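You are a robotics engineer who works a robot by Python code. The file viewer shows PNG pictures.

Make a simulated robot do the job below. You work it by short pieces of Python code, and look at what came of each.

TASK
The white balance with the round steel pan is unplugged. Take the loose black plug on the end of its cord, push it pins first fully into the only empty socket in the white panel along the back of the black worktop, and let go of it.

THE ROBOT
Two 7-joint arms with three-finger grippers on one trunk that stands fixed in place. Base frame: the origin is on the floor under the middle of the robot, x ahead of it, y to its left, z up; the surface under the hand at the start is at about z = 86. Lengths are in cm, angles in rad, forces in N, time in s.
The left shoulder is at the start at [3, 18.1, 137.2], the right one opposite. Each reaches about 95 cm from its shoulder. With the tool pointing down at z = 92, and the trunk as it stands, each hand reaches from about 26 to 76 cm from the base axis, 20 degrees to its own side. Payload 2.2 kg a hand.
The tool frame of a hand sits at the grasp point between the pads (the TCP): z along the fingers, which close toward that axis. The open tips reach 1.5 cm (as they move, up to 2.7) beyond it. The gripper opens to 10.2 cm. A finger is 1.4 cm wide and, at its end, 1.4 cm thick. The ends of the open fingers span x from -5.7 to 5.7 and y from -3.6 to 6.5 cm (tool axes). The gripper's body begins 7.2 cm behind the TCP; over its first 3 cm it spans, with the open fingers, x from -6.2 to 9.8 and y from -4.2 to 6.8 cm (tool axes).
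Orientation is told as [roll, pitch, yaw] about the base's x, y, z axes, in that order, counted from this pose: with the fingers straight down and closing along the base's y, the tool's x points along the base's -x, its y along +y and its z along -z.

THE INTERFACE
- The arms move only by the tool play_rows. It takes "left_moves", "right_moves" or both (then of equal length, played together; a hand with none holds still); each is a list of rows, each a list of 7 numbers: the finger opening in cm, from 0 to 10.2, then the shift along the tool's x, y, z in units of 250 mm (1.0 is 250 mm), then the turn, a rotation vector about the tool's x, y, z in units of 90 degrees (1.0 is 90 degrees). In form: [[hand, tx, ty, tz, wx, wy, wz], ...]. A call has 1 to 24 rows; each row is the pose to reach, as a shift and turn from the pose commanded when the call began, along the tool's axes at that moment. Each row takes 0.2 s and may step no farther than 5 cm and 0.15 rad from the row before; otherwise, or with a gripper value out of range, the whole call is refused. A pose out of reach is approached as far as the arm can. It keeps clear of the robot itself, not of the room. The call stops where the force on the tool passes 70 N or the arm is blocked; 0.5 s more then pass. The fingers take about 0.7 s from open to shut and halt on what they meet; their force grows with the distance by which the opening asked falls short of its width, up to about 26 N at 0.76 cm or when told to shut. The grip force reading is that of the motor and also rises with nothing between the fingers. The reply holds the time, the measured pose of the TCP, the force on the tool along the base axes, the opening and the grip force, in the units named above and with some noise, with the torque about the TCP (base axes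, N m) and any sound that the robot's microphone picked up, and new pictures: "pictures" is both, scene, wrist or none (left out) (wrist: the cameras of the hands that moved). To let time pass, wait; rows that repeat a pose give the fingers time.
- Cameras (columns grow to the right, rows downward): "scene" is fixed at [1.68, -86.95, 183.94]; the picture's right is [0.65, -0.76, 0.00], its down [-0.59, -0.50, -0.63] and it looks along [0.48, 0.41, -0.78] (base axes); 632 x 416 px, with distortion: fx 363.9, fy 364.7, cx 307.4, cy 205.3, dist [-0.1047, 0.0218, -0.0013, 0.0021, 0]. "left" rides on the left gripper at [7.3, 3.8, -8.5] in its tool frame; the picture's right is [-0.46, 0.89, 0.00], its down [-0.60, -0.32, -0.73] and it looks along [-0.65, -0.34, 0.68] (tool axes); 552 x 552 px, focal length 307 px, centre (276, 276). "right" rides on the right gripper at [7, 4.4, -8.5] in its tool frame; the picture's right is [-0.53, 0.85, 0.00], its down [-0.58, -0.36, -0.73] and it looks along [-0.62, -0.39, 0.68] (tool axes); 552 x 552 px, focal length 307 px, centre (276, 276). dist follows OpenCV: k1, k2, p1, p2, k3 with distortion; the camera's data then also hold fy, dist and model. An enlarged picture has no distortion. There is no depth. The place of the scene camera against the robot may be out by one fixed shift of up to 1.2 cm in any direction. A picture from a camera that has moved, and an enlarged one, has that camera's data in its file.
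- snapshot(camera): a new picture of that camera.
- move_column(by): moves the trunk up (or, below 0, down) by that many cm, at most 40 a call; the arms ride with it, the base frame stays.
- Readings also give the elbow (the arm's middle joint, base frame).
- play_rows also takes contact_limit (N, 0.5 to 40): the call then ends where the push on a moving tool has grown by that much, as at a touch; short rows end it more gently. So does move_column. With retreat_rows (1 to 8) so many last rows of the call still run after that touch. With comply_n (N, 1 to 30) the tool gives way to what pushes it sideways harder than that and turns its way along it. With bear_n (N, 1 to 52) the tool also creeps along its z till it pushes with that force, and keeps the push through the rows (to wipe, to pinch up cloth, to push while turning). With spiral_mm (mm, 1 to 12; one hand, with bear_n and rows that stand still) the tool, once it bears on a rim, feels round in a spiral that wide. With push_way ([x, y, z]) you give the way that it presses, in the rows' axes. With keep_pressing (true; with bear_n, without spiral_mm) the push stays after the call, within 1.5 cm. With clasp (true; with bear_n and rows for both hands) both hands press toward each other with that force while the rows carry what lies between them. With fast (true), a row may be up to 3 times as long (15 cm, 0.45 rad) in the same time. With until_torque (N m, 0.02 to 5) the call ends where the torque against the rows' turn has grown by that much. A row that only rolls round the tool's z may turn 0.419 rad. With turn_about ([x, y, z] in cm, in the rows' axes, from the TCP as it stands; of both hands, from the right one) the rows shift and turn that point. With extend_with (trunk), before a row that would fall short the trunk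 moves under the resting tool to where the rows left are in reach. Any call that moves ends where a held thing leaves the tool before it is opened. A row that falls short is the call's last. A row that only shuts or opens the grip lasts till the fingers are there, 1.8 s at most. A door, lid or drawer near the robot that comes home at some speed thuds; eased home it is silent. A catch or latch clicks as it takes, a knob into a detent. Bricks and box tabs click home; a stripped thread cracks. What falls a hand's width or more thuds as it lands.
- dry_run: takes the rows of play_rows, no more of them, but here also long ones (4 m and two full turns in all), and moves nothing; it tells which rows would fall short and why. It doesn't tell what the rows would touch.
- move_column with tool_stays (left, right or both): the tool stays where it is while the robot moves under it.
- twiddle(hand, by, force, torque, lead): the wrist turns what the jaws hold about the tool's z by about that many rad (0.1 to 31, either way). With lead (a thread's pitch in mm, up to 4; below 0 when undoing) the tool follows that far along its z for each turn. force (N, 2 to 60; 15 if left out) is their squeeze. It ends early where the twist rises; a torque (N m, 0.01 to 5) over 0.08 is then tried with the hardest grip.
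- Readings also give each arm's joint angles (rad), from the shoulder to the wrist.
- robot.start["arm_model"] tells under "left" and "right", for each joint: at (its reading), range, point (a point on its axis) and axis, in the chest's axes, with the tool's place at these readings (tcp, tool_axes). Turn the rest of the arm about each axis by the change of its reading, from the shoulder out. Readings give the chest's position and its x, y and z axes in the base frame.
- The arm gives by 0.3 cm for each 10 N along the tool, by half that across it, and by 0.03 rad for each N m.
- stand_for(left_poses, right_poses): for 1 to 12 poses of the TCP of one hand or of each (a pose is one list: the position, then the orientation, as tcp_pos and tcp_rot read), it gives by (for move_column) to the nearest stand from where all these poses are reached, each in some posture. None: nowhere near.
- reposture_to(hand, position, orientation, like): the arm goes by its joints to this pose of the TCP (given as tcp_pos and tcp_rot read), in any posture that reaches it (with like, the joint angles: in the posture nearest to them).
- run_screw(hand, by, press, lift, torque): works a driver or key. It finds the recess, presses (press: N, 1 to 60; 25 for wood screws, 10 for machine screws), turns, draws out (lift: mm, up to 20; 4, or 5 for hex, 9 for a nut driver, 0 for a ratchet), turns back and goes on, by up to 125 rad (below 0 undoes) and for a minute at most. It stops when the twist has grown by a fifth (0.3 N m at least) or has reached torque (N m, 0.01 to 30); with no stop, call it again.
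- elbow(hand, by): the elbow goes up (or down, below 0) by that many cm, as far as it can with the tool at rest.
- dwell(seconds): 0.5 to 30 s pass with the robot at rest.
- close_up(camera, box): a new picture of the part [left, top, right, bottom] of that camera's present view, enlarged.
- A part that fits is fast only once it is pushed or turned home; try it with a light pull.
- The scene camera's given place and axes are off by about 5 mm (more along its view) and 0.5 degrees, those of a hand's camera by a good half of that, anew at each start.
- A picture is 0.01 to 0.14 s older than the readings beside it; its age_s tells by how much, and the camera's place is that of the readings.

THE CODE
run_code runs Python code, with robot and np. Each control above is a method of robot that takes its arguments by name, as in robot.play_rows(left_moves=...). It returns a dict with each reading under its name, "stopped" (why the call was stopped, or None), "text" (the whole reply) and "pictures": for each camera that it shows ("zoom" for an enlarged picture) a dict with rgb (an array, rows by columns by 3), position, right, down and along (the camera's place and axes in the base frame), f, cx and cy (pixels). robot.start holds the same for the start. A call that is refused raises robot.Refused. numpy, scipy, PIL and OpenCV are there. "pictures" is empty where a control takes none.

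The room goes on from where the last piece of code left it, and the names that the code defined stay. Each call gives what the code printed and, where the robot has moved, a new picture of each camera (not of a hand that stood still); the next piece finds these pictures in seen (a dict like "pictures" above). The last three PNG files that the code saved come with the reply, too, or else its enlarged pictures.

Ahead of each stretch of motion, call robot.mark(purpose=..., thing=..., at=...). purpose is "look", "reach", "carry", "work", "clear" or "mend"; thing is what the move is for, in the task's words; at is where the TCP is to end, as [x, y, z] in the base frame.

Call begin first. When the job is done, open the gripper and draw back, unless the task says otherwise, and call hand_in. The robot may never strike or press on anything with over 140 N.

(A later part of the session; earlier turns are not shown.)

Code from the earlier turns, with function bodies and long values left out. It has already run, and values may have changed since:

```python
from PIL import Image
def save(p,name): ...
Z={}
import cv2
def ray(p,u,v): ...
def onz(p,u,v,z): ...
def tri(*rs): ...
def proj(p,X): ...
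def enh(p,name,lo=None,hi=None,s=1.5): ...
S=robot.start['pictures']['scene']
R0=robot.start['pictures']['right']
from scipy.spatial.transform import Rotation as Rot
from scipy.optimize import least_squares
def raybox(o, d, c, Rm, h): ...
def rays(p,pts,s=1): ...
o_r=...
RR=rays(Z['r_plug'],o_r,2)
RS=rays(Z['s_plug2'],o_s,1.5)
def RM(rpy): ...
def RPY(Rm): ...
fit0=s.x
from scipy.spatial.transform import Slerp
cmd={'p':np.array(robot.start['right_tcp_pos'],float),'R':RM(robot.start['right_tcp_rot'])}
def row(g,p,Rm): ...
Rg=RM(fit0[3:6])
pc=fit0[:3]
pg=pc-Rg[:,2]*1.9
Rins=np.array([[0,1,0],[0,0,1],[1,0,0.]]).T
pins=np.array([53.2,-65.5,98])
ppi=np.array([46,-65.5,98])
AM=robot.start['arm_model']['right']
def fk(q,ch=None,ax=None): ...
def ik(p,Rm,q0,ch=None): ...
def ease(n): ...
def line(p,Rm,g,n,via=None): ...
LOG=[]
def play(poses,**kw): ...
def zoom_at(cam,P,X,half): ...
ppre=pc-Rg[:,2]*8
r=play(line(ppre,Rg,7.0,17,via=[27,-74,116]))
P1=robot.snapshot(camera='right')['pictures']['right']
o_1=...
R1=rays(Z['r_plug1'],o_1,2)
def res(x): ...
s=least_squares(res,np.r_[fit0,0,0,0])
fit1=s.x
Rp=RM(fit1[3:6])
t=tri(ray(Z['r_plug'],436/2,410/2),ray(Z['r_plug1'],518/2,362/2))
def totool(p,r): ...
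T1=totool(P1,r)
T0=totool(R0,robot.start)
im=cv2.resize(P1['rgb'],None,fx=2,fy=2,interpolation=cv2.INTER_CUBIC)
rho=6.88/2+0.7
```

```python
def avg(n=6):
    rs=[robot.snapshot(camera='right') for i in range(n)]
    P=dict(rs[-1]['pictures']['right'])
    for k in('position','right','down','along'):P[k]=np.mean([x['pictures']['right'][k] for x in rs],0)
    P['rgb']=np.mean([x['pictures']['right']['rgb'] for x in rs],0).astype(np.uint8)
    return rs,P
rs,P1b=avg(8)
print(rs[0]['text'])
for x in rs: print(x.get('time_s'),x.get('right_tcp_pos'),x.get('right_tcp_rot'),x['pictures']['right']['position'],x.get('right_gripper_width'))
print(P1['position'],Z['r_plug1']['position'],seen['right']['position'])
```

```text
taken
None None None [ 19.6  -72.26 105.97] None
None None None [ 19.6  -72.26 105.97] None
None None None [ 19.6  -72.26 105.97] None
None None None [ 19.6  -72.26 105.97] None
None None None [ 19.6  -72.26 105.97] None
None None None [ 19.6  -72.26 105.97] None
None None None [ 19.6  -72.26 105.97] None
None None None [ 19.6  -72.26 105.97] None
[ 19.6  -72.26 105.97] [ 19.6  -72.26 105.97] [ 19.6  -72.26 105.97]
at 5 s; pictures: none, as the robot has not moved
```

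```python
def fingerpts(P,regs):
    a=cv2.resize(P['rgb'].astype(np.float32),None,fx=4,fy=4,interpolation=cv2.INTER_CUBIC)
    m=cv2.GaussianBlur(a[...,2]-a[...,1],(0,0),2)>7
    cs,_=cv2.findContours(m.astype(np.uint8),cv2.RETR_LIST,cv2.CHAIN_APPROX_NONE)
    pts=(np.vstack([c[:,0] for c in cs if len(c)>300])+0.5)/4-0.5
    return [pts[f(pts[:,0],pts[:,1])][::14] for f in regs]
F1=fingerpts(P1b,[lambda u,v:(u>345)&(u<410)&(v>150)&((v<190)|((v<250)&(u<385))),lambda u,v:(u>262)&(u<305)&(v>270)&(v<355),lambda u,v:(u>155)&(u<215)&(v>160)&((v<198)|((v<258)&(u>175)))])
F0=fingerpts(R0,[lambda u,v:(u>395)&(u<470)&(v>145)&((v<180)|((v<250)&(u<445))),lambda u,v:(u>265)&(u<305)&(v>300)&(v<390),lambda u,v:(u>95)&(u<170)&(v>155)&((v<195)|((v<265)&(u>115)))])
Rc_nom=np.array([[-0.5345,0.8452,0],[-0.5770,-0.3650,-0.7307],[-0.6180,-0.3905,0.6826]]).T
U,_,Vt=np.linalg.svd(Rc_nom);Rc_nom=U@Vt;pc_nom=np.array([7,4.4,-8.5])
def tcam(x):
    Rc=Rot.from_rotvec(x[3:6]).as_matrix()@Rc_nom
    return dict(position=pc_nom+x[:3],right=Rc[:,0],down=Rc[:,1],along=Rc[:,2],f=307.4,cx=275.5,cy=275.5)
def resf(x):
    T=tcam(x);out=[]
    for F,w,zt in((F0,x[11],1.56),(F1,x[12],x[6])):
        for pts,a in zip(F,(90,210,330)):
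            Rz=Rot.from_euler('z',a,degrees=True).as_matrix()
            c=Rz@np.array([w/2+x[7],0,zt-2.5]);h=np.array([x[7],x[8],2.5])-x[9]
            out.append((raybox(*rays(T,pts),c,Rz@Rot.from_euler('y',x[10]).as_matrix(),h)-x[9])/0.05)
    return np.r_[np.concatenate(out),x[:3]/0.3,x[3:6]/0.005,(x[11]-10)/0.05,(x[12]-6.92)/0.08,x[10]/0.02]
sf=least_squares(resf,np.r_[np.zeros(6),2.3,0.7,0.7,0.5,0,10,6.9],loss='soft_l1');print(sf.x,np.sqrt(np.mean(sf.fun**2)));print(np.sqrt(np.diag(np.linalg.inv(sf.jac.T@sf.jac))))
ims=[]
for P,F in((R0,F0),(P1b,F1)):
    im=P['rgb'].copy()
    for pts in F:
        for u,v in pts: cv2.circle(im,(int(round(u)),int(round(v))),1,(255,255,0),-1)
    ims.append(im)
Image.fromarray(np.hstack(ims)).save('a.png')
```

```text
[-0.036 -0.276 -0.108 -0.003  0.01  -0.004  2.576  0.631  0.621  0.583
 -0.014  9.973  6.978] 0.4924843880637318
[0.051 0.041 0.095 0.003 0.004 0.002 0.03  0.011 0.008 0.043 0.005 0.055
 0.041]
at 5 s; pictures: a.png
```

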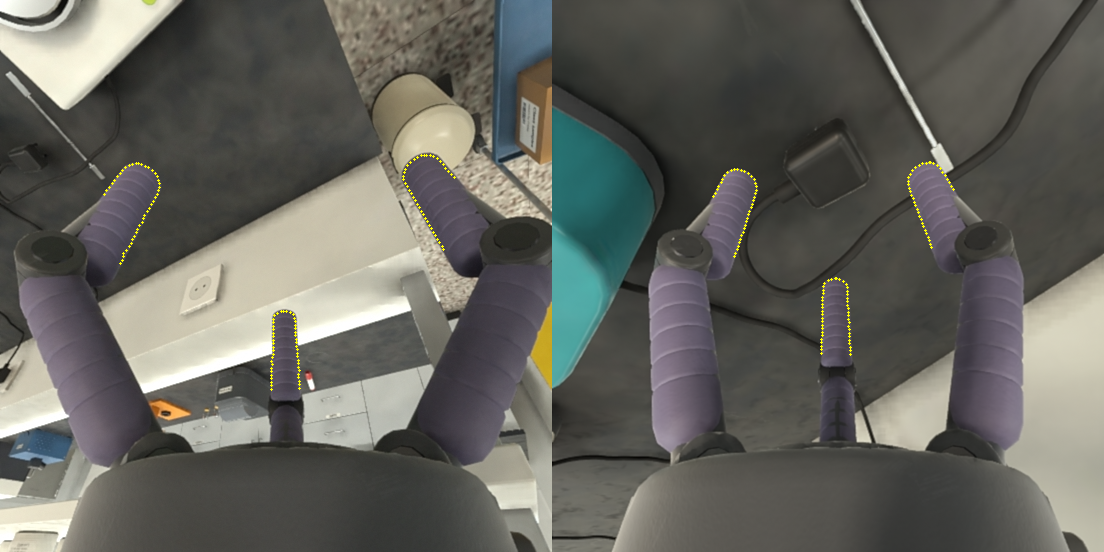

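```python
cal=sf.x[:6].copy()
def toolpose(P):
    Rc=np.array([P['right'],P['down'],P['along']]).T
    U,_,Vt=np.linalg.svd(Rc@Rc_nom.T);Rt=U@Vt
    return np.array(P['position'])-Rt@pc_nom,Rt
def corr(P,x=None):
    T=tcam(cal if x is None else x);p,Rt=toolpose(P);q=dict(P)
    q['position']=p+Rt@T['position']
    for k in('right','down','along'):q[k]=Rt@T[k]
    q['cx']=P['cx']-0.5;q['cy']=P['cy']-0.5
    return q
for P in (R0,P1): p,Rt=toolpose(P);print(p,RPY(Rt))
R1=rays(corr(Z['r_plug1']),o_1,2);RR=rays(corr(Z['r_plug']),o_r,2)
s=least_squares(res,fit1);print(s.x,np.sqrt(np.mean(s.fun**2)))
fit2=s.x;Rp=RM(fit2[3:6])
t=tri(ray(corr(Z['r_plug']),436/2,410/2),ray(corr(Z['r_plug1']),518/2,362/2));print('pin',t,Rp.T@(t[0]-fit2[:3]))
print('spat end',tri(ray(corr(Z['r_left']),386/1.7,669/1.7),ray(corr(P1),396,171)),tri(ray(corr(Z['r_left']),345/1.7,622/1.7),ray(corr(P1),384,146)))
p,Rt=toolpose(P1);print('plug in tool',Rt.T@(fit2[:3]-p),Rot.from_matrix(Rt.T@Rp).as_rotvec())
for nm,a,b in [('h+y',(289,201.5),(295.3,245.5)),('h-y',(325,224.7),(247.3,267.7))]:
    print(nm,tri(ray(Z['s_sock'],*a),ray(corr(Z['r_sock']),*b)))
for uv in [(0,171),(329,0)]: print(onz(corr(Z['r_sock']),*uv,85.9))
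for uv in [(378,157),(100,302)]: print(onz(corr(R0),*uv,85.9))
for uv in [(551,254),(305,393)]: print(onz(corr(P1),*uv,85.9))
```

```text
[ 34.513 -35.681 125.942] [0.002 0.    0.001]
[ 25.608 -76.937  96.879] [ 0.185 -0.011 -0.291]
[ 26.052 -75.926  88.979   0.166   0.005  -0.296   1.796   1.977   1.191
   0.616  -0.829   0.513  -0.306   0.256  -0.272   0.292] 0.5939936967351026
pin (array([ 25.169, -75.062,  85.778]), [0.2, 0.2]) [1.081 0.032 3.256]
spat end (array([ 34.495, -71.318,  85.745]), [0.19, 0.19]) (array([ 32.123, -70.819,  85.852]), [0.25, 0.25])
plug in tool [-0.051 -0.38   7.968] [0.019 0.014 0.008]
h+y (array([ 56.255, -64.513,  97.854]), [0.61, 0.61])
h-y (array([ 56.236, -66.417,  97.883]), [0.62, 0.62])
[ 55.456 -81.563  85.9  ]
[ 55.562 -65.355  85.9  ]
[ 55.802 -29.609  85.9  ]
[  55.465 -101.338   85.9  ]
[ 55.751 -66.175  85.9  ]
[ 51.113 -97.794  85.9  ]
at 5 s; pictures: none, as the robot has not moved
```

```python
cmd['p'],cmd['R']=toolpose(P1)
pg=fit2[:3]-Rp@np.array([0,0.2,1.8])
robot.mark(purpose='reach',thing='loose black plug',at=list(map(float,pg)))
poses=line(pg,Rp,5.8,6,via=pg-Rp[:,2]*3)+[(5.2,pg,Rp),(4.6,pg,Rp),(4.0,pg,Rp),(0,pg,Rp),(0,pg,Rp)]
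r=play(poses)
P2=robot.snapshot(camera='right')['pictures']['right']
Z['r_plug2']=zoom_at('right',P2,fit2[:3],110);enh(Z['r_plug2'],'a.png',lo=10,hi=170,s=2)
p,Rt=toolpose(P2);print(p,RPY(Rt))
```

```text
time_s: 8.2
right_tcp_pos: [25.71, -76.4, 90.45]
right_tcp_rot: [0.17, 0.007, -0.3]
right_force: [-0.3, 0.3, -0.8]
right_mean force: [0.05, 0.33, 0.46]
right_torque: [0.02, 0.0, 0.01]
right_gripper_width: 3.64
right_finger_force: 0.3
right_joint angles: [1.257, 1.161, 0.155, 0.649, -0.016, 0.988, -0.958]
right_elbow: [14.04, -53.49, 133.55]
right joints allow a turn about the tool's z of: [3.84, -1.92]
trunk travel left (down, up): [-45.6, 8.4]
chest position: [0.3, -0.34, 137.06]
chest axes: [[1.0, 0.0, -0.0028], [0.0, 1.0, 0.0029], [0.0028, -0.0029, 1.0]]
stopped in row 9 (right hand): the held thing left the tool; the commanded pose is now the measured one
cmd [ 25.71 -76.4   90.45] [ 0.17   0.007 -0.3  ]
[ 25.769 -76.593  90.659] [ 0.171  0.008 -0.301]
at 8 s; pictures: scene, right, a.png
```

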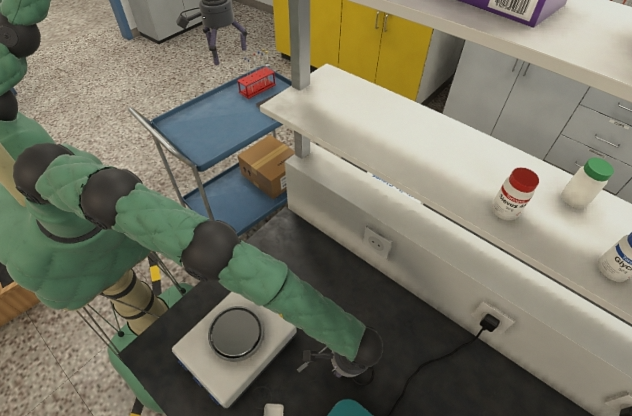

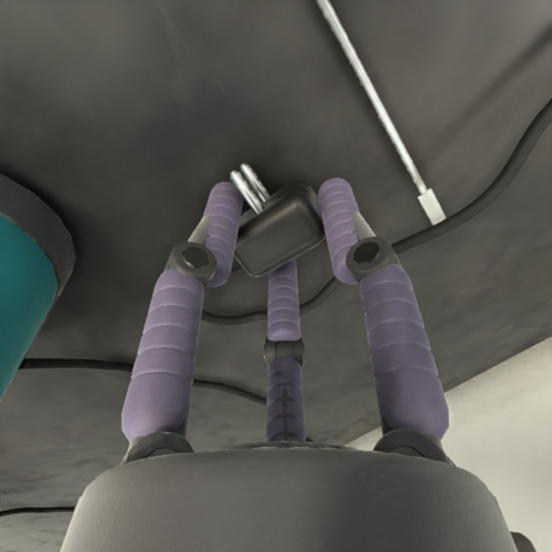

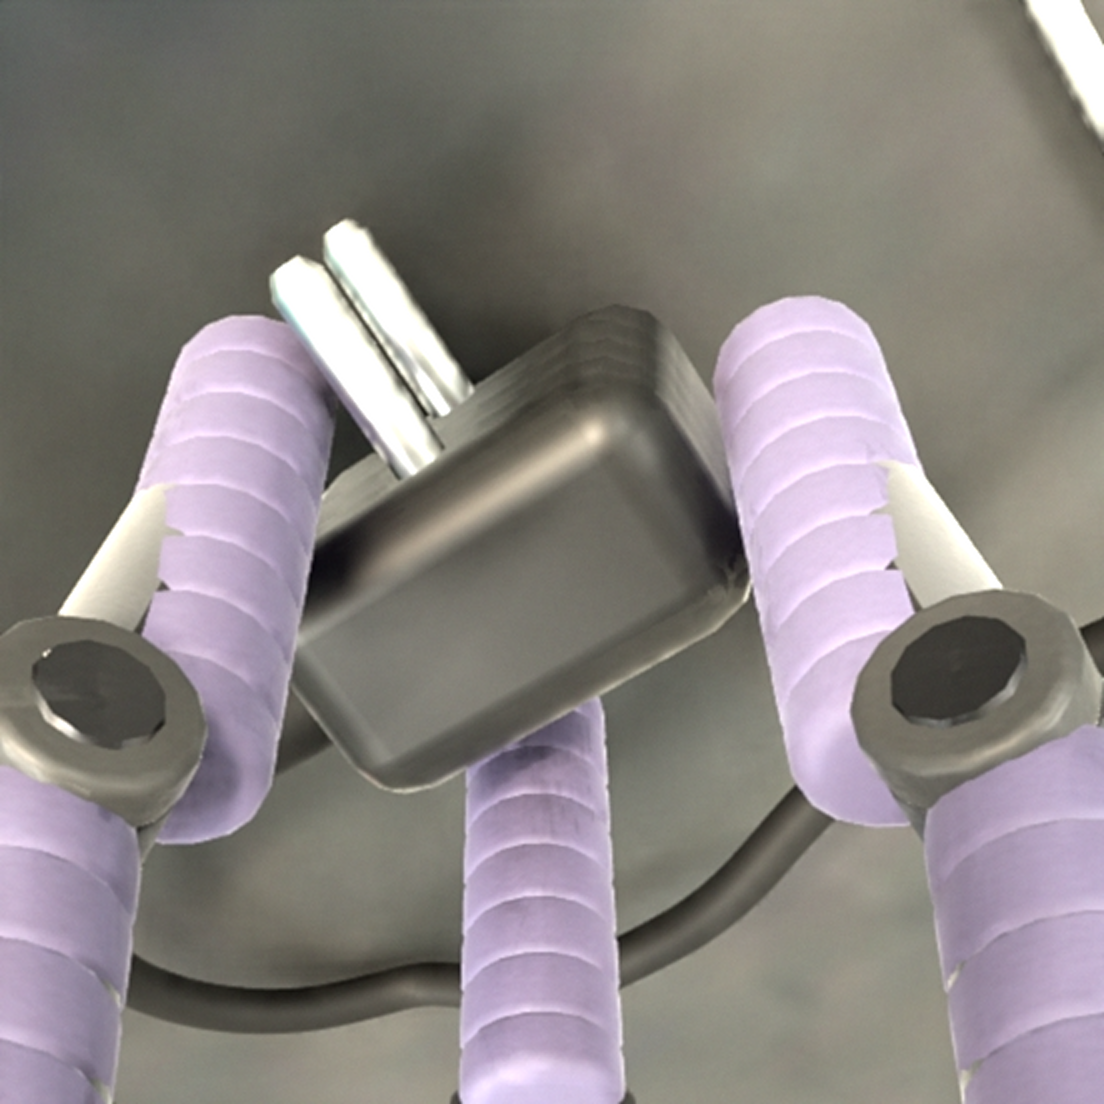

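```python
def tc(P):
    T=tcam(cal);T.update(f=P['f'],cx=P['cx']-0.5,cy=P['cy']-0.5,rgb=P['rgb']);return T
o_2=[(615,305),(645,310),(675,340),(700,378),(750,590),(740,612),(715,635),(660,665),(600,697),(530,735),(465,770),(430,787),(400,793),(370,780),(330,738),(295,695),(335,477),(370,455),(480,383),(540,343),(585,315)]
pinA=[(280,313),(320,370),(360,425),(392,467),(335,285),(375,345),(410,397),(438,440),(274,277),(298,257)]
pinB=[(372,240),(410,293),(445,342),(470,380),(327,262),(327,233),(347,220)]
T2=tc(Z['r_plug2'])
Ro,Ra,Rb=rays(T2,o_2,2),rays(T2,pinA,2),rays(T2,pinB,2)
def pinres(Rr,c,Rm,sx,L=3.1,pr=0.22):
    return raybox(*Rr,c+Rm@np.array([sx*0.95,0,L-2]),Rm,np.array([1e-3,1e-3,2-pr]))-pr
def res2(x):
    c=x[:3];Rm=Rot.from_rotvec(x[3:6]).as_matrix();h=x[6:9]-x[9]
    return np.r_[(raybox(*Ro,c,Rm,h)-x[9])/0.02,pinres(Ra,c,Rm,1,x[10],x[11])/0.02,pinres(Rb,c,Rm,-1,x[10],x[11])/0.02,(x[6:10]-x[12]*fit2[6:10])/0.03]
s=least_squares(res2,np.r_[0,0,1.5,0,1.4,0,fit2[6:10],3.1,0.22,1]);print(s.x,np.sqrt(np.mean(s.fun**2)));print(np.sqrt(np.diag(np.linalg.inv(s.jac.T@s.jac))))
fit3=s.x;Rm=Rot.from_rotvec(fit3[3:6]).as_matrix();print(Rm)
p,Rt=toolpose(P2);print(p+Rt@fit3[:3]);print(Rt@Rm)
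print('spat',tri(ray(corr(P2),438,221),ray(corr(P1),396,171)),tri(ray(corr(P2),425,191),ray(corr(P1),384,146),ray(corr(Z['r_left']),343/1.7,622/1.7)))
Z['s_g']=robot.close_up(camera='scene',box=[305,335,385,400])['pictures']['zoom'];enh(Z['s_g'],'a.png',lo=0,hi=160,s=1.7)
```

```text
[-0.465 -0.426  2.784  0.09   1.255  0.017  1.843  2.031  1.22   0.631
  3.146  0.234  1.026] 0.44234534619893956
[0.416 0.256 0.635 0.01  0.01  0.013 0.096 0.106 0.071 0.037 0.177 0.016
 0.054]
[[ 0.311  0.037  0.95 ]
 [ 0.062  0.996 -0.059]
 [-0.948  0.077  0.308]]
[ 26.206 -76.673  87.839]
[[-0.32   0.26  -0.911]
 [-0.006  0.961  0.276]
 [ 0.948  0.093 -0.306]]
spat (array([ 34.52 , -71.565,  85.953]), [0.15, 0.15]) (array([ 32.126, -70.969,  85.863]), [0.21, 0.21, 0.32])
at 8 s; pictures: a.png
```

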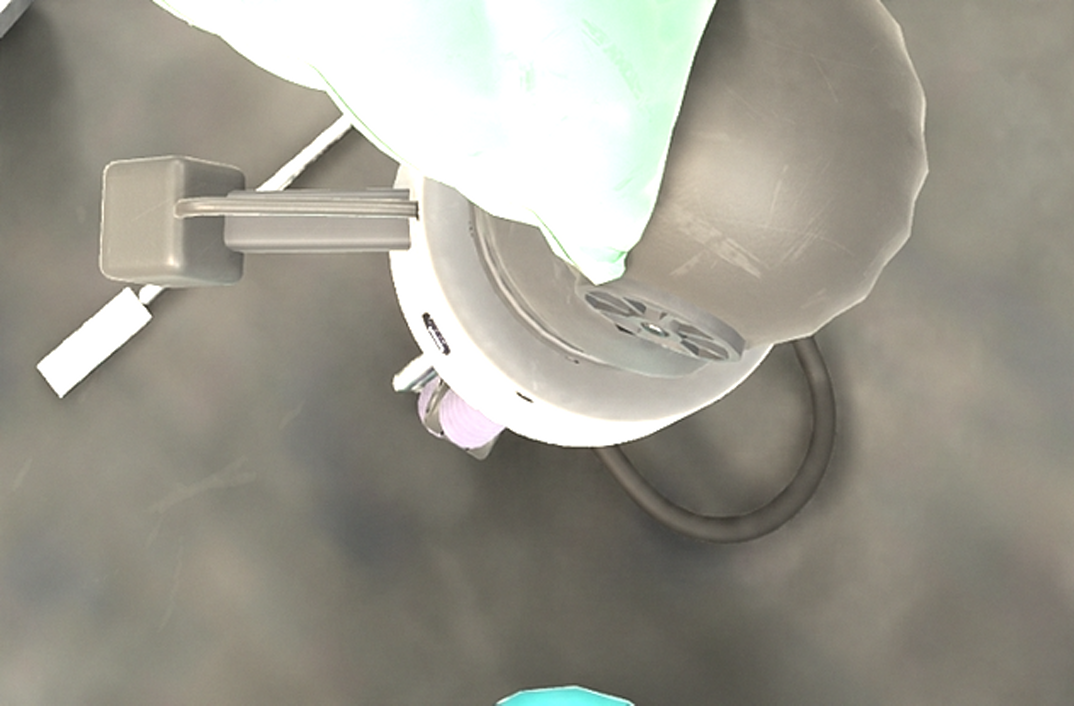

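```python
f2=[[(796,785),(780,718),(765,645),(750,572),(738,510),(724,440),(713,382),(720,345),(745,319),(780,298),(815,296),(848,308),(870,327),(886,370),(900,415),(914,460)],
    [(467,775),(465,850),(462,950),(461,1050),(602,705),(607,780),(612,880),(617,960),(622,1040)],
    [(272,785),(281,725),(296,645),(311,560),(323,490),(334,410),(265,316),(230,316),(205,325),(182,347),(165,395),(150,445),(139,490)]]
F2=[np.array(x)/2 for x in f2]
def resf2(x):
    T=tcam(x);out=[]
    Tz=dict(T);Tz.update(f=Z['r_plug2']['f'],cx=Z['r_plug2']['cx']-.5,cy=Z['r_plug2']['cy']-.5)
    for F,w,zt,TT,tilt,bias,sg in((F0,x[11],x[13],T,x[10],x[18],.05),(F1,x[12],x[6],T,x[16],x[18],.05),(F2,x[14],x[15],Tz,x[17],0,.02)):
        for pts,a in zip(F,(90,210,330)):
            Rz=Rot.from_euler('z',a,degrees=True).as_matrix();Rf=Rz@Rot.from_euler('y',tilt).as_matrix()
            c=Rz@np.array([w/2+x[7],0,zt-1])-1.5*Rf[:,2];h=np.array([x[7],x[8],2.5])-x[9]
            out.append((raybox(*rays(TT,pts),c,Rf,h)-x[9]-bias)/sg)
    return np.r_[np.concatenate(out),x[:3]/0.3,x[3:6]/0.005,(x[11]-10)/0.05,(x[12]-6.9)/0.08,(x[13]-1.58)/0.1]
sf2=least_squares(resf2,np.r_[sf.x,1.56,3.64,2.7,0,0,0],loss='soft_l1')
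for n,a,b in zip('x y z rx ry rz zt1 hr ht rad tilt0 w0 w1 zt0 w2 zt2 tilt1 tilt2 bias'.split(),sf2.x,np.sqrt(np.diag(np.linalg.inv(sf2.jac.T@sf2.jac)))): print(n,round(a,3),round(b,3))
print(sf2.fun[-46:-9]*0.02)
# strain relief in plug frame
Rp=RM(fit2[3:6])
for nm,P,sh,pts,sc in(('p1',corr(Z['r_plug1']),0,[(229,745),(293,841)],2),('s',Z['s_plug2'],fit2[10:13],[(567,502),(619,466)],1.5)):
    m=np.mean(pts,0)/sc;o,d=ray(P,*m);globals()['rr_'+nm]=(Rp.T@(o+sh-fit2[:3]),Rp.T@d)
print('relief end',tri(rr_p1,rr_s), rr_p1[0]-rr_p1[1]*rr_p1[0][0]/rr_p1[1][0])
enh(P2,'a.png',lo=0,hi=170,s=2)
```

```text
x -0.004 0.075
y -0.261 0.049
z -0.006 0.139
rx -0.001 0.003
ry 0.006 0.003
rz -0.003 0.001
zt1 2.591 0.101
hr 0.648 0.011
ht 0.655 0.01
rad 0.557 0.035
tilt0 -0.021 0.007
w0 9.87 0.095
w1 6.895 0.065
zt0 1.581 0.096
w2 3.812 0.042
zt2 2.914 0.103
tilt1 -0.008 0.006
tilt2 -0.014 0.005
bias -0.032 0.007
[-0.017 -0.012 -0.007 -0.007 -0.004  0.003  0.02   0.005  0.018 -0.009
 -0.006  0.023  0.001 -0.008 -0.017 -0.008 -0.006  0.001 -0.01   0.036
  0.025  0.015  0.017  0.018  0.043 -0.023 -0.009 -0.     0.006 -0.008
  0.005 -0.014 -0.004  0.014  0.004  0.004 -0.013]
relief end (array([ 0.052, -3.348, -0.328]), [0.01, 0.01]) [ 0.    -3.409 -0.201]
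at 8 s; pictures: a.png
```

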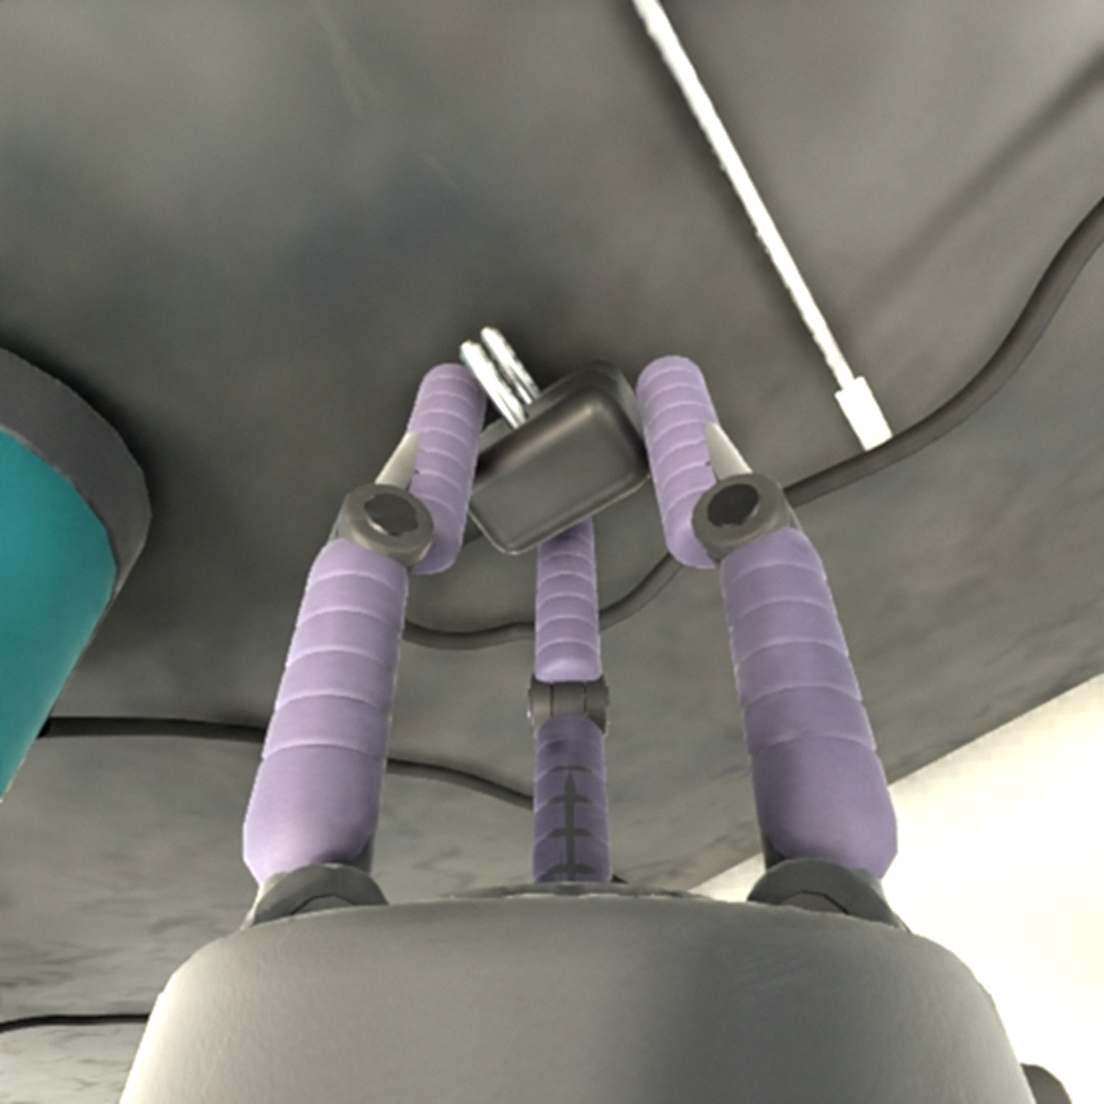

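```python
Z['s_g2']=robot.close_up(camera='scene',box=[315,353,355,389])['pictures']['zoom'];enh(Z['s_g2'],'a.png',lo=0,hi=220,s=2)
Z['r_cord']=robot.close_up(camera='right',box=[170,200,330,360])['pictures']['zoom'];enh(Z['r_cord'],'b.png',lo=10,hi=150,s=2)
```

```text
at 8 s; pictures: a.png, b.png
```

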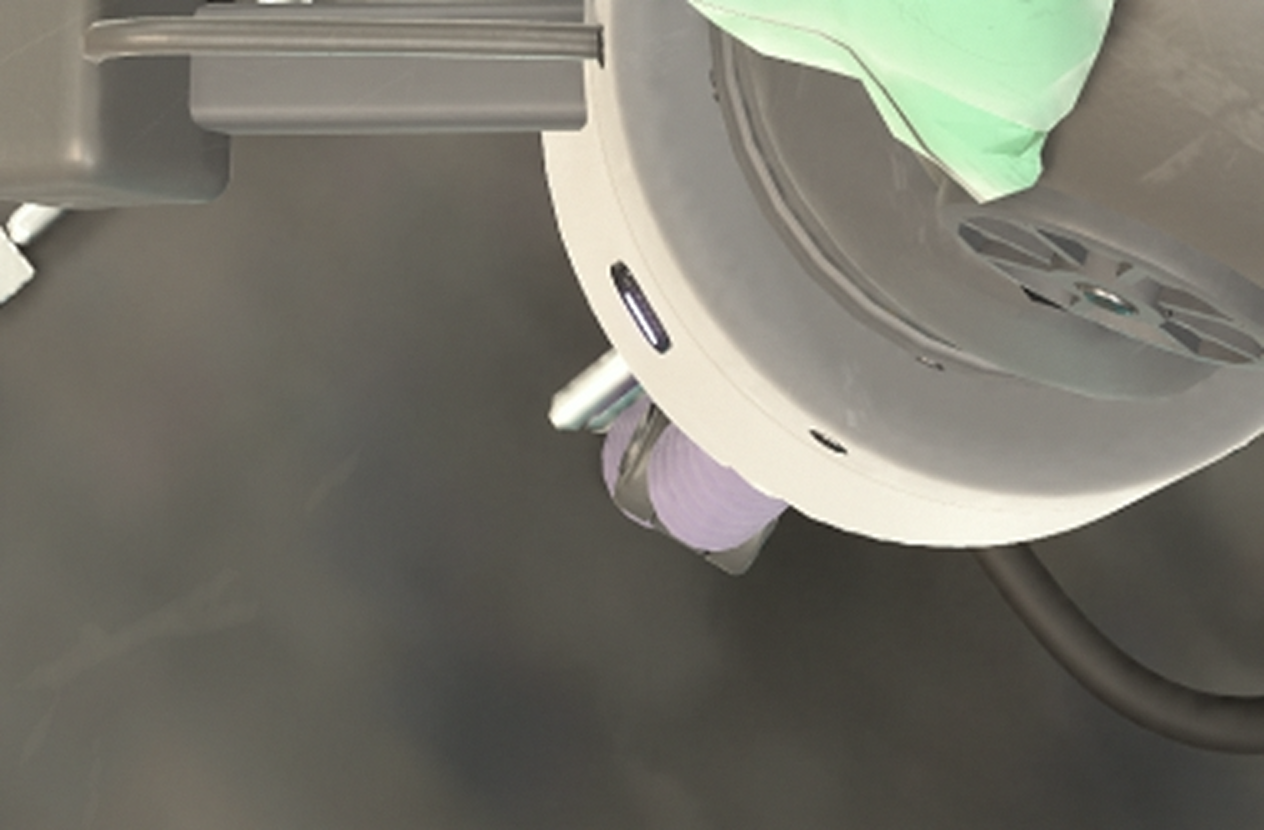

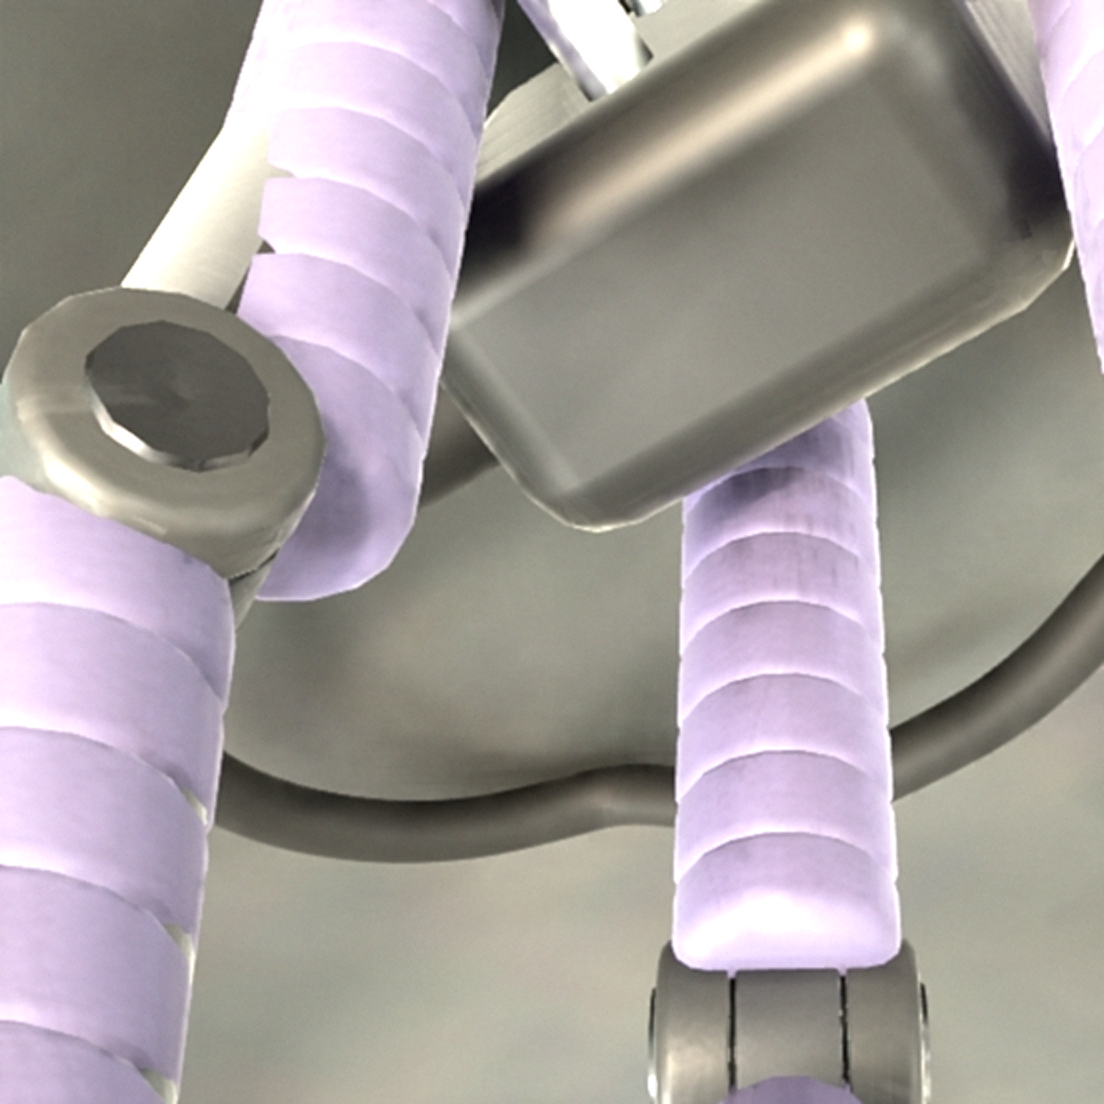

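```python
cal=sf2.x[:6].copy()
def build():
    global R1,RR,Ro,Ra,Rb,Sa,So,Pa0,Pb0,Pa1
    R1=rays(corr(Z['r_plug1']),o_1,2);RR=rays(corr(Z['r_plug']),o_r,2)
    C2=corr(Z['r_plug2']);Ro,Ra,Rb=rays(C2,o_2,2),rays(C2,pinA,2),rays(C2,pinB,2)
    Sa=rays(Z['s_g2'],[(611,349),(580,375),(557,395),(548,415),(560,430)],2);So=rays(Z['s_g2'],[(722,568),(738,574),(750,565),(765,540)],2)
    Pa0=rays(corr(Z['r_plug']),[(405,407),(425,394),(445,395),(459,412)],2);Pb0=rays(corr(Z['r_plug']),[(548,527),(568,545),(560,564)],2)
    Pa1=rays(corr(Z['r_plug1']),[(493,358),(503,344),(522,342)],2)
build()
def resj(x):
    c=x[:3];Rm=RM(x[3:6]);h=x[6:9]-x[9];c2=x[16:19];R2=Rot.from_rotvec(x[19:22]).as_matrix();L,pr=x[22:24]
    sh=lambda Rr,s:(Rr[0]+s,Rr[1])
    return np.r_[res(x),pinres(sh(Pa0,x[13:16]),c,Rm,1,L,pr)/.04,pinres(sh(Pb0,x[13:16]),c,Rm,-1,L,pr)/.04,pinres(Pa1,c,Rm,1,L,pr)/.04,
      (raybox(*Ro,c2,R2,h)-x[9])/.02,pinres(Ra,c2,R2,1,L,pr)/.02,pinres(Rb,c2,R2,-1,L,pr)/.02,pinres(sh(Sa,x[10:13]),c2,R2,1,L,pr)/.04,(raybox(*sh(So,x[10:13]),c2,R2,h)-x[9])/.04]
p,Rt=toolpose(P2)
s=least_squares(resj,np.r_[fit2,p+Rt@fit3[:3],Rot.from_matrix(Rt@Rot.from_rotvec(fit3[3:6]).as_matrix()).as_rotvec(),3.1,.23],loss='soft_l1');print(s.x,np.sqrt(np.mean(s.fun**2)));print(s.fun[-9:])
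fj=s.x;c2=fj[16:19];R2=Rot.from_rotvec(fj[19:22]).as_matrix();print(c2,R2)
def sd(X,c,Rm,h,r):
    q=np.abs((X-c)@Rm)-(h-r);return np.linalg.norm(np.maximum(q,0),axis=-1)+np.minimum(q.max(-1),0)-r
for nm,c,Rm,w in(('now',c2,R2,3.7),('before',fj[:3],RM(fj[3:6]),4.4)):
    print(nm,'in tool',Rt.T@(c-p))
    for a in(90,210,330):
        X=np.array([p+Rt@np.array([(w/2+.7)*np.cos(np.radians(a)),(w/2+.7)*np.sin(np.radians(a)),z]) for z in np.linspace(-1,2.2,33)])
        print(a,'gap round',(sd(X,c,Rm,fj[6:9],fj[9])-.7).min().round(2),'sharp',(sd(X,c,Rm,fj[6:9],0)-.7).min().round(2))
    print('lowest round',c[2]-np.abs(Rm[2])@(fj[6:9]-fj[9])-fj[9],'sharp',c[2]-np.abs(Rm[2])@fj[6:9],'pins',[(c+Rm@np.array([sx*.95,0,fj[22]-fj[23]]))[2]-fj[23] for sx in(1,-1)])
print('spat',tri(ray(corr(P2),425,191),ray(corr(P1),384,146),ray(corr(Z['r_left']),343/1.7,622/1.7)))
```

```text
[ 26.055 -75.931  89.004   0.182   0.007  -0.294   1.774   1.956   1.19
   0.591  -0.471   0.642  -1.56    0.092  -0.518   0.011  25.963 -76.501
  88.256  -0.201  -1.905  -0.262   3.025   0.23 ] 4.231571238636867
[ 5.107  4.855  4.524  2.115 -2.78  27.7   27.033 23.654 16.309]
[ 25.963 -76.501  88.256] [[-0.34   0.265 -0.902]
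 [ 0.012  0.961  0.278]
 [ 0.94   0.084 -0.33 ]]
now in tool [-0.178 -0.265  2.391]
90 gap round 0.06 sharp 0.01
210 gap round 0.02 sharp 0.02
330 gap round 0.17 sharp 0.0
lowest round 86.24087655685267 sharp 86.0316645514583 pins [np.float64(87.99693181876651), np.float64(86.21044348376427)]
before in tool [-0.091  0.425  1.752]
90 gap round -0.19 sharp -0.19
210 gap round 0.04 sharp -0.07
330 gap round 0.22 sharp 0.14
lowest round 87.56832804871726 sharp 87.46687379158944 pins [np.float64(86.03200039134724), np.float64(86.01831834607057)]
spat (array([ 32.23 , -71.023,  85.791]), [0.16, 0.18, 0.23])
at 8 s; pictures: none, as the robot has not moved
```

```python
s=least_squares(lambda x:resj(x)[:-4],fj,loss='soft_l1');fj=s.x;print(fj,np.sqrt(np.mean(s.fun**2)))
c2=fj[16:19];R2=Rot.from_rotvec(fj[19:22]).as_matrix()
print('low',c2[2]-np.abs(R2[2])@fj[6:9],[(fj[:3]+RM(fj[3:6])@np.array([sx*.95,0,fj[22]-fj[23]]))[2]-fj[23] for sx in(1,-1)])
def pinch(phi,xp=1.18,zp=0.22):
    z=np.array([-np.cos(phi),0,np.sin(phi)]);y=np.array([-np.sin(phi),0,-np.cos(phi)]);Rt=np.array([np.cross(y,z),y,z]).T
    return np.array([xp,0,zp])+1.55*y-2.17*z,Rt
zf=R2[:,2]*[1,1,0];zf/=np.linalg.norm(zf);Rflat=np.array([[0,0,1],np.cross(zf,[0,0,1]),zf]).T
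cflat=np.r_[(c2-0.5*zf)[:2],87.8]
csock=np.array([54.3,-65.5,98.3])
qn=np.array(r['right_joint angles'])
for deg in(12,18):
    tp,tR=pinch(np.radians(deg))
    G=(cflat+Rflat@tp,Rflat@tR);PG=(G[0]-4*G[1][:,2],G[1]);I=(csock+Rins@tp,Rins@tR);PI=(I[0]-[8,0,0],I[1])
    print(deg,G[0],RPY(G[1]),I[0])
    for dz in(0,-15):
        q=qn;ch=np.array(r['chest position'])+[0,0,dz]
        for p_,R_ in(PG,G,PI,I):
            q,e=ik(p_,R_,q,ch);print(dz,q,round(e,2),fk(q,ch)[2][[3,5]].ravel())
    print(robot.dry_run(right_moves=[row(7,*x) for x in(PG,G,PG,PI,I)])['text'])
```

```text
[ 26.126 -75.974  88.815   0.181   0.007  -0.293   1.805   1.986   1.188
   0.612  -0.877   0.402  -0.025   0.176  -0.222   0.17   26.063 -76.562
  88.081  -0.198  -1.884  -0.262   3.07    0.233] 0.9362504412051165
low 85.83806122663592 [np.float64(85.79854343177632), np.float64(85.78485663683335)]
12 [ 28.212 -77.219  90.78 ] [-0.209  0.    -1.867] [ 52.553 -62.52   98.3  ]
0 [ 1.124  1.189  0.159  0.493 -0.335  1.149  0.894] 0.01 [ 18.706 -51.695 132.871  33.55  -78.858 117.043]
0 [ 1.141  1.31   0.112  0.424 -0.333  1.138  0.879] 0.0 [ 18.445 -51.307 129.213  32.758 -78.607 113.132]
0 [ 0.744  0.928  1.473  0.035  0.586 -1.321  2.676] 0.01 [ 21.188 -32.271 126.577  39.802 -40.178  98.297]
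0 [ 0.647  1.164  1.135  0.035  0.688 -1.278  2.558] 0.0 [ 25.772 -31.782 123.868  47.792 -40.17   98.303]
-15 [ 1.09   0.818  0.201  0.76  -0.331  1.218  0.905] 0.01 [ 17.549 -51.226 130.787  33.552 -78.861 117.043]
-15 [ 1.108  0.858  0.224  0.756 -0.337  1.156  0.909] 0.0 [ 17.434 -51.63  128.813  32.76  -78.61  113.13 ]
-15 [ 0.663  0.34   1.347  0.865  0.645 -1.444  2.703] 0.01 [ 22.172 -36.381 128.029  39.8   -40.178  98.304]
-15 [ 0.57   0.571  1.168  0.694  0.737 -1.389  2.584] 0.0 [ 26.451 -35.47  125.342  47.793 -40.17   98.302]
every row is in reach
18 [ 28.382 -77.271  90.565] [-0.314  0.    -1.867] [ 52.375 -62.735  98.3  ]
0 [ 1.096  1.544 -0.188  0.31  -0.388  1.395  0.876] 0.35 [ 20.217 -50.119 126.369  36.11  -79.327 116.219]
0 [ 1.117  1.604 -0.199  0.31  -0.391  1.338  0.876] 0.64 [ 19.521 -49.736 124.347  34.772 -78.66  112.535]
0 [ 0.79   0.874  1.543  0.035  0.442 -1.276  2.737] 0.02 [ 19.769 -32.684 127.129  37.318 -41.014  98.294]
0 [ 0.686  1.092  1.232  0.035  0.554 -1.227  2.626] 0.0 [ 24.349 -32.362 124.665  45.305 -41.005  98.303]
-15 [ 1.062  0.962  0.129  0.606 -0.392  1.386  0.92 ] 0.01 [ 19.373 -51.403 127.082  36.317 -79.704 116.1  ]
-15 [ 1.084  0.978  0.166  0.626 -0.397  1.312  0.928] 0.0 [ 18.922 -51.661 125.701  35.139 -79.337 112.295]
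-15 [ 0.71   0.271  1.412  0.878  0.505 -1.394  2.745] 0.01 [ 20.522 -36.642 128.432  37.313 -41.014  98.304]
-15 [ 0.609  0.496  1.243  0.713  0.609 -1.333  2.634] 0.0 [ 24.856 -35.915 125.954  45.306 -41.005  98.302]
right hand would fall short: row 2, 3, 4 (row 2: the arm is stretched; short by 2.9 cm and 0.035 rad; another posture of the arm reaches the last pose; with extend_with the robot looks for a place from which the rows are in reach)
at 8 s; pictures: scene
```

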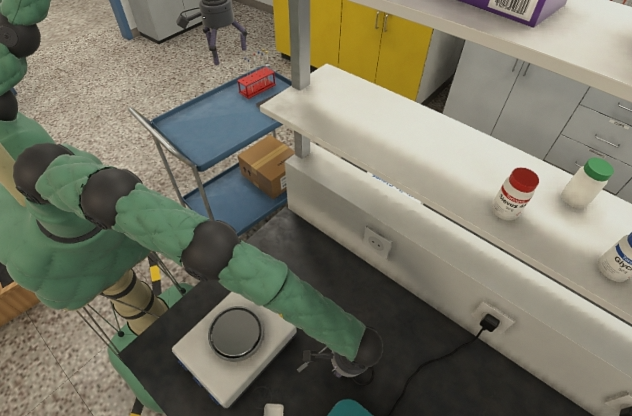

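```python
PHI=np.radians(12)
tp,tR=pinch(PHI)
G=(cflat+Rflat@tp,Rflat@tR);PG=(G[0]-4.5*G[1][:,2],G[1])
cmd['p'],cmd['R']=toolpose(P2);cmd['g']=3.7
p0,R0c=cmd['p'].copy(),cmd['R'].copy()
up=p0-R0c[:,2]*3.2
poses=[(4.8,p0,R0c),(5.4,p0-R0c[:,2]*0.4,R0c),(6.0,p0-R0c[:,2]*1.3,R0c),(6.4,p0-R0c[:,2]*2.4,R0c)]
sl=Slerp([0,1],Rot.from_matrix([R0c,PG[1]]))
for s_ in ease(15):
    s_=min(s_,1);poses.append((6.4,up*(1-s_)+PG[0]*s_,sl(s_).as_matrix()))
robot.mark(purpose='mend',thing='loose black plug',at=list(map(float,G[0])))
r=play(poses)
P3=robot.snapshot(camera='right')['pictures']['right']
Z['r_plug3']=zoom_at('right',corr(P3),cflat,90);enh(Z['r_plug3'],'a.png',lo=10,hi=170,s=2)
p,Rt=toolpose(P3);print(p,RPY(Rt))
Z['s_3']=robot.close_up(camera='scene',box=[310,340,380,395])['pictures']['zoom'];enh(Z['s_3'],'b.png',lo=0,hi=170,s=2)
```

```text
time_s: 12.8
right_tcp_pos: [29.26, -77.22, 95.09]
right_tcp_rot: [-0.213, 0.003, -1.866]
right_force: [-0.1, 0.0, -0.5]
right_torque: [-0.01, 0.0, -0.04]
right_gripper_width: 6.16
right_finger_force: 0.1
right_joint angles: [1.124, 1.143, 0.15, 0.585, -0.34, 1.114, 0.908]
right_elbow: [18.83, -51.95, 134.68]
right joints allow a turn about the tool's z of: [2.094, -3.84]
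trunk travel left (down, up): [-45.6, 8.4]
chest position: [0.34, -0.35, 137.06]
chest axes: [[1.0, 0.0, -0.003], [0.0, 1.0, 0.0029], [0.003, -0.0029, 1.0]]
cmd [ 29.107 -77.492  95.182] [-0.209  0.    -1.867]
[ 29.105 -77.362  95.157] [-0.214  0.003 -1.867]
at 13 s; pictures: scene, right, a.png, b.png
```

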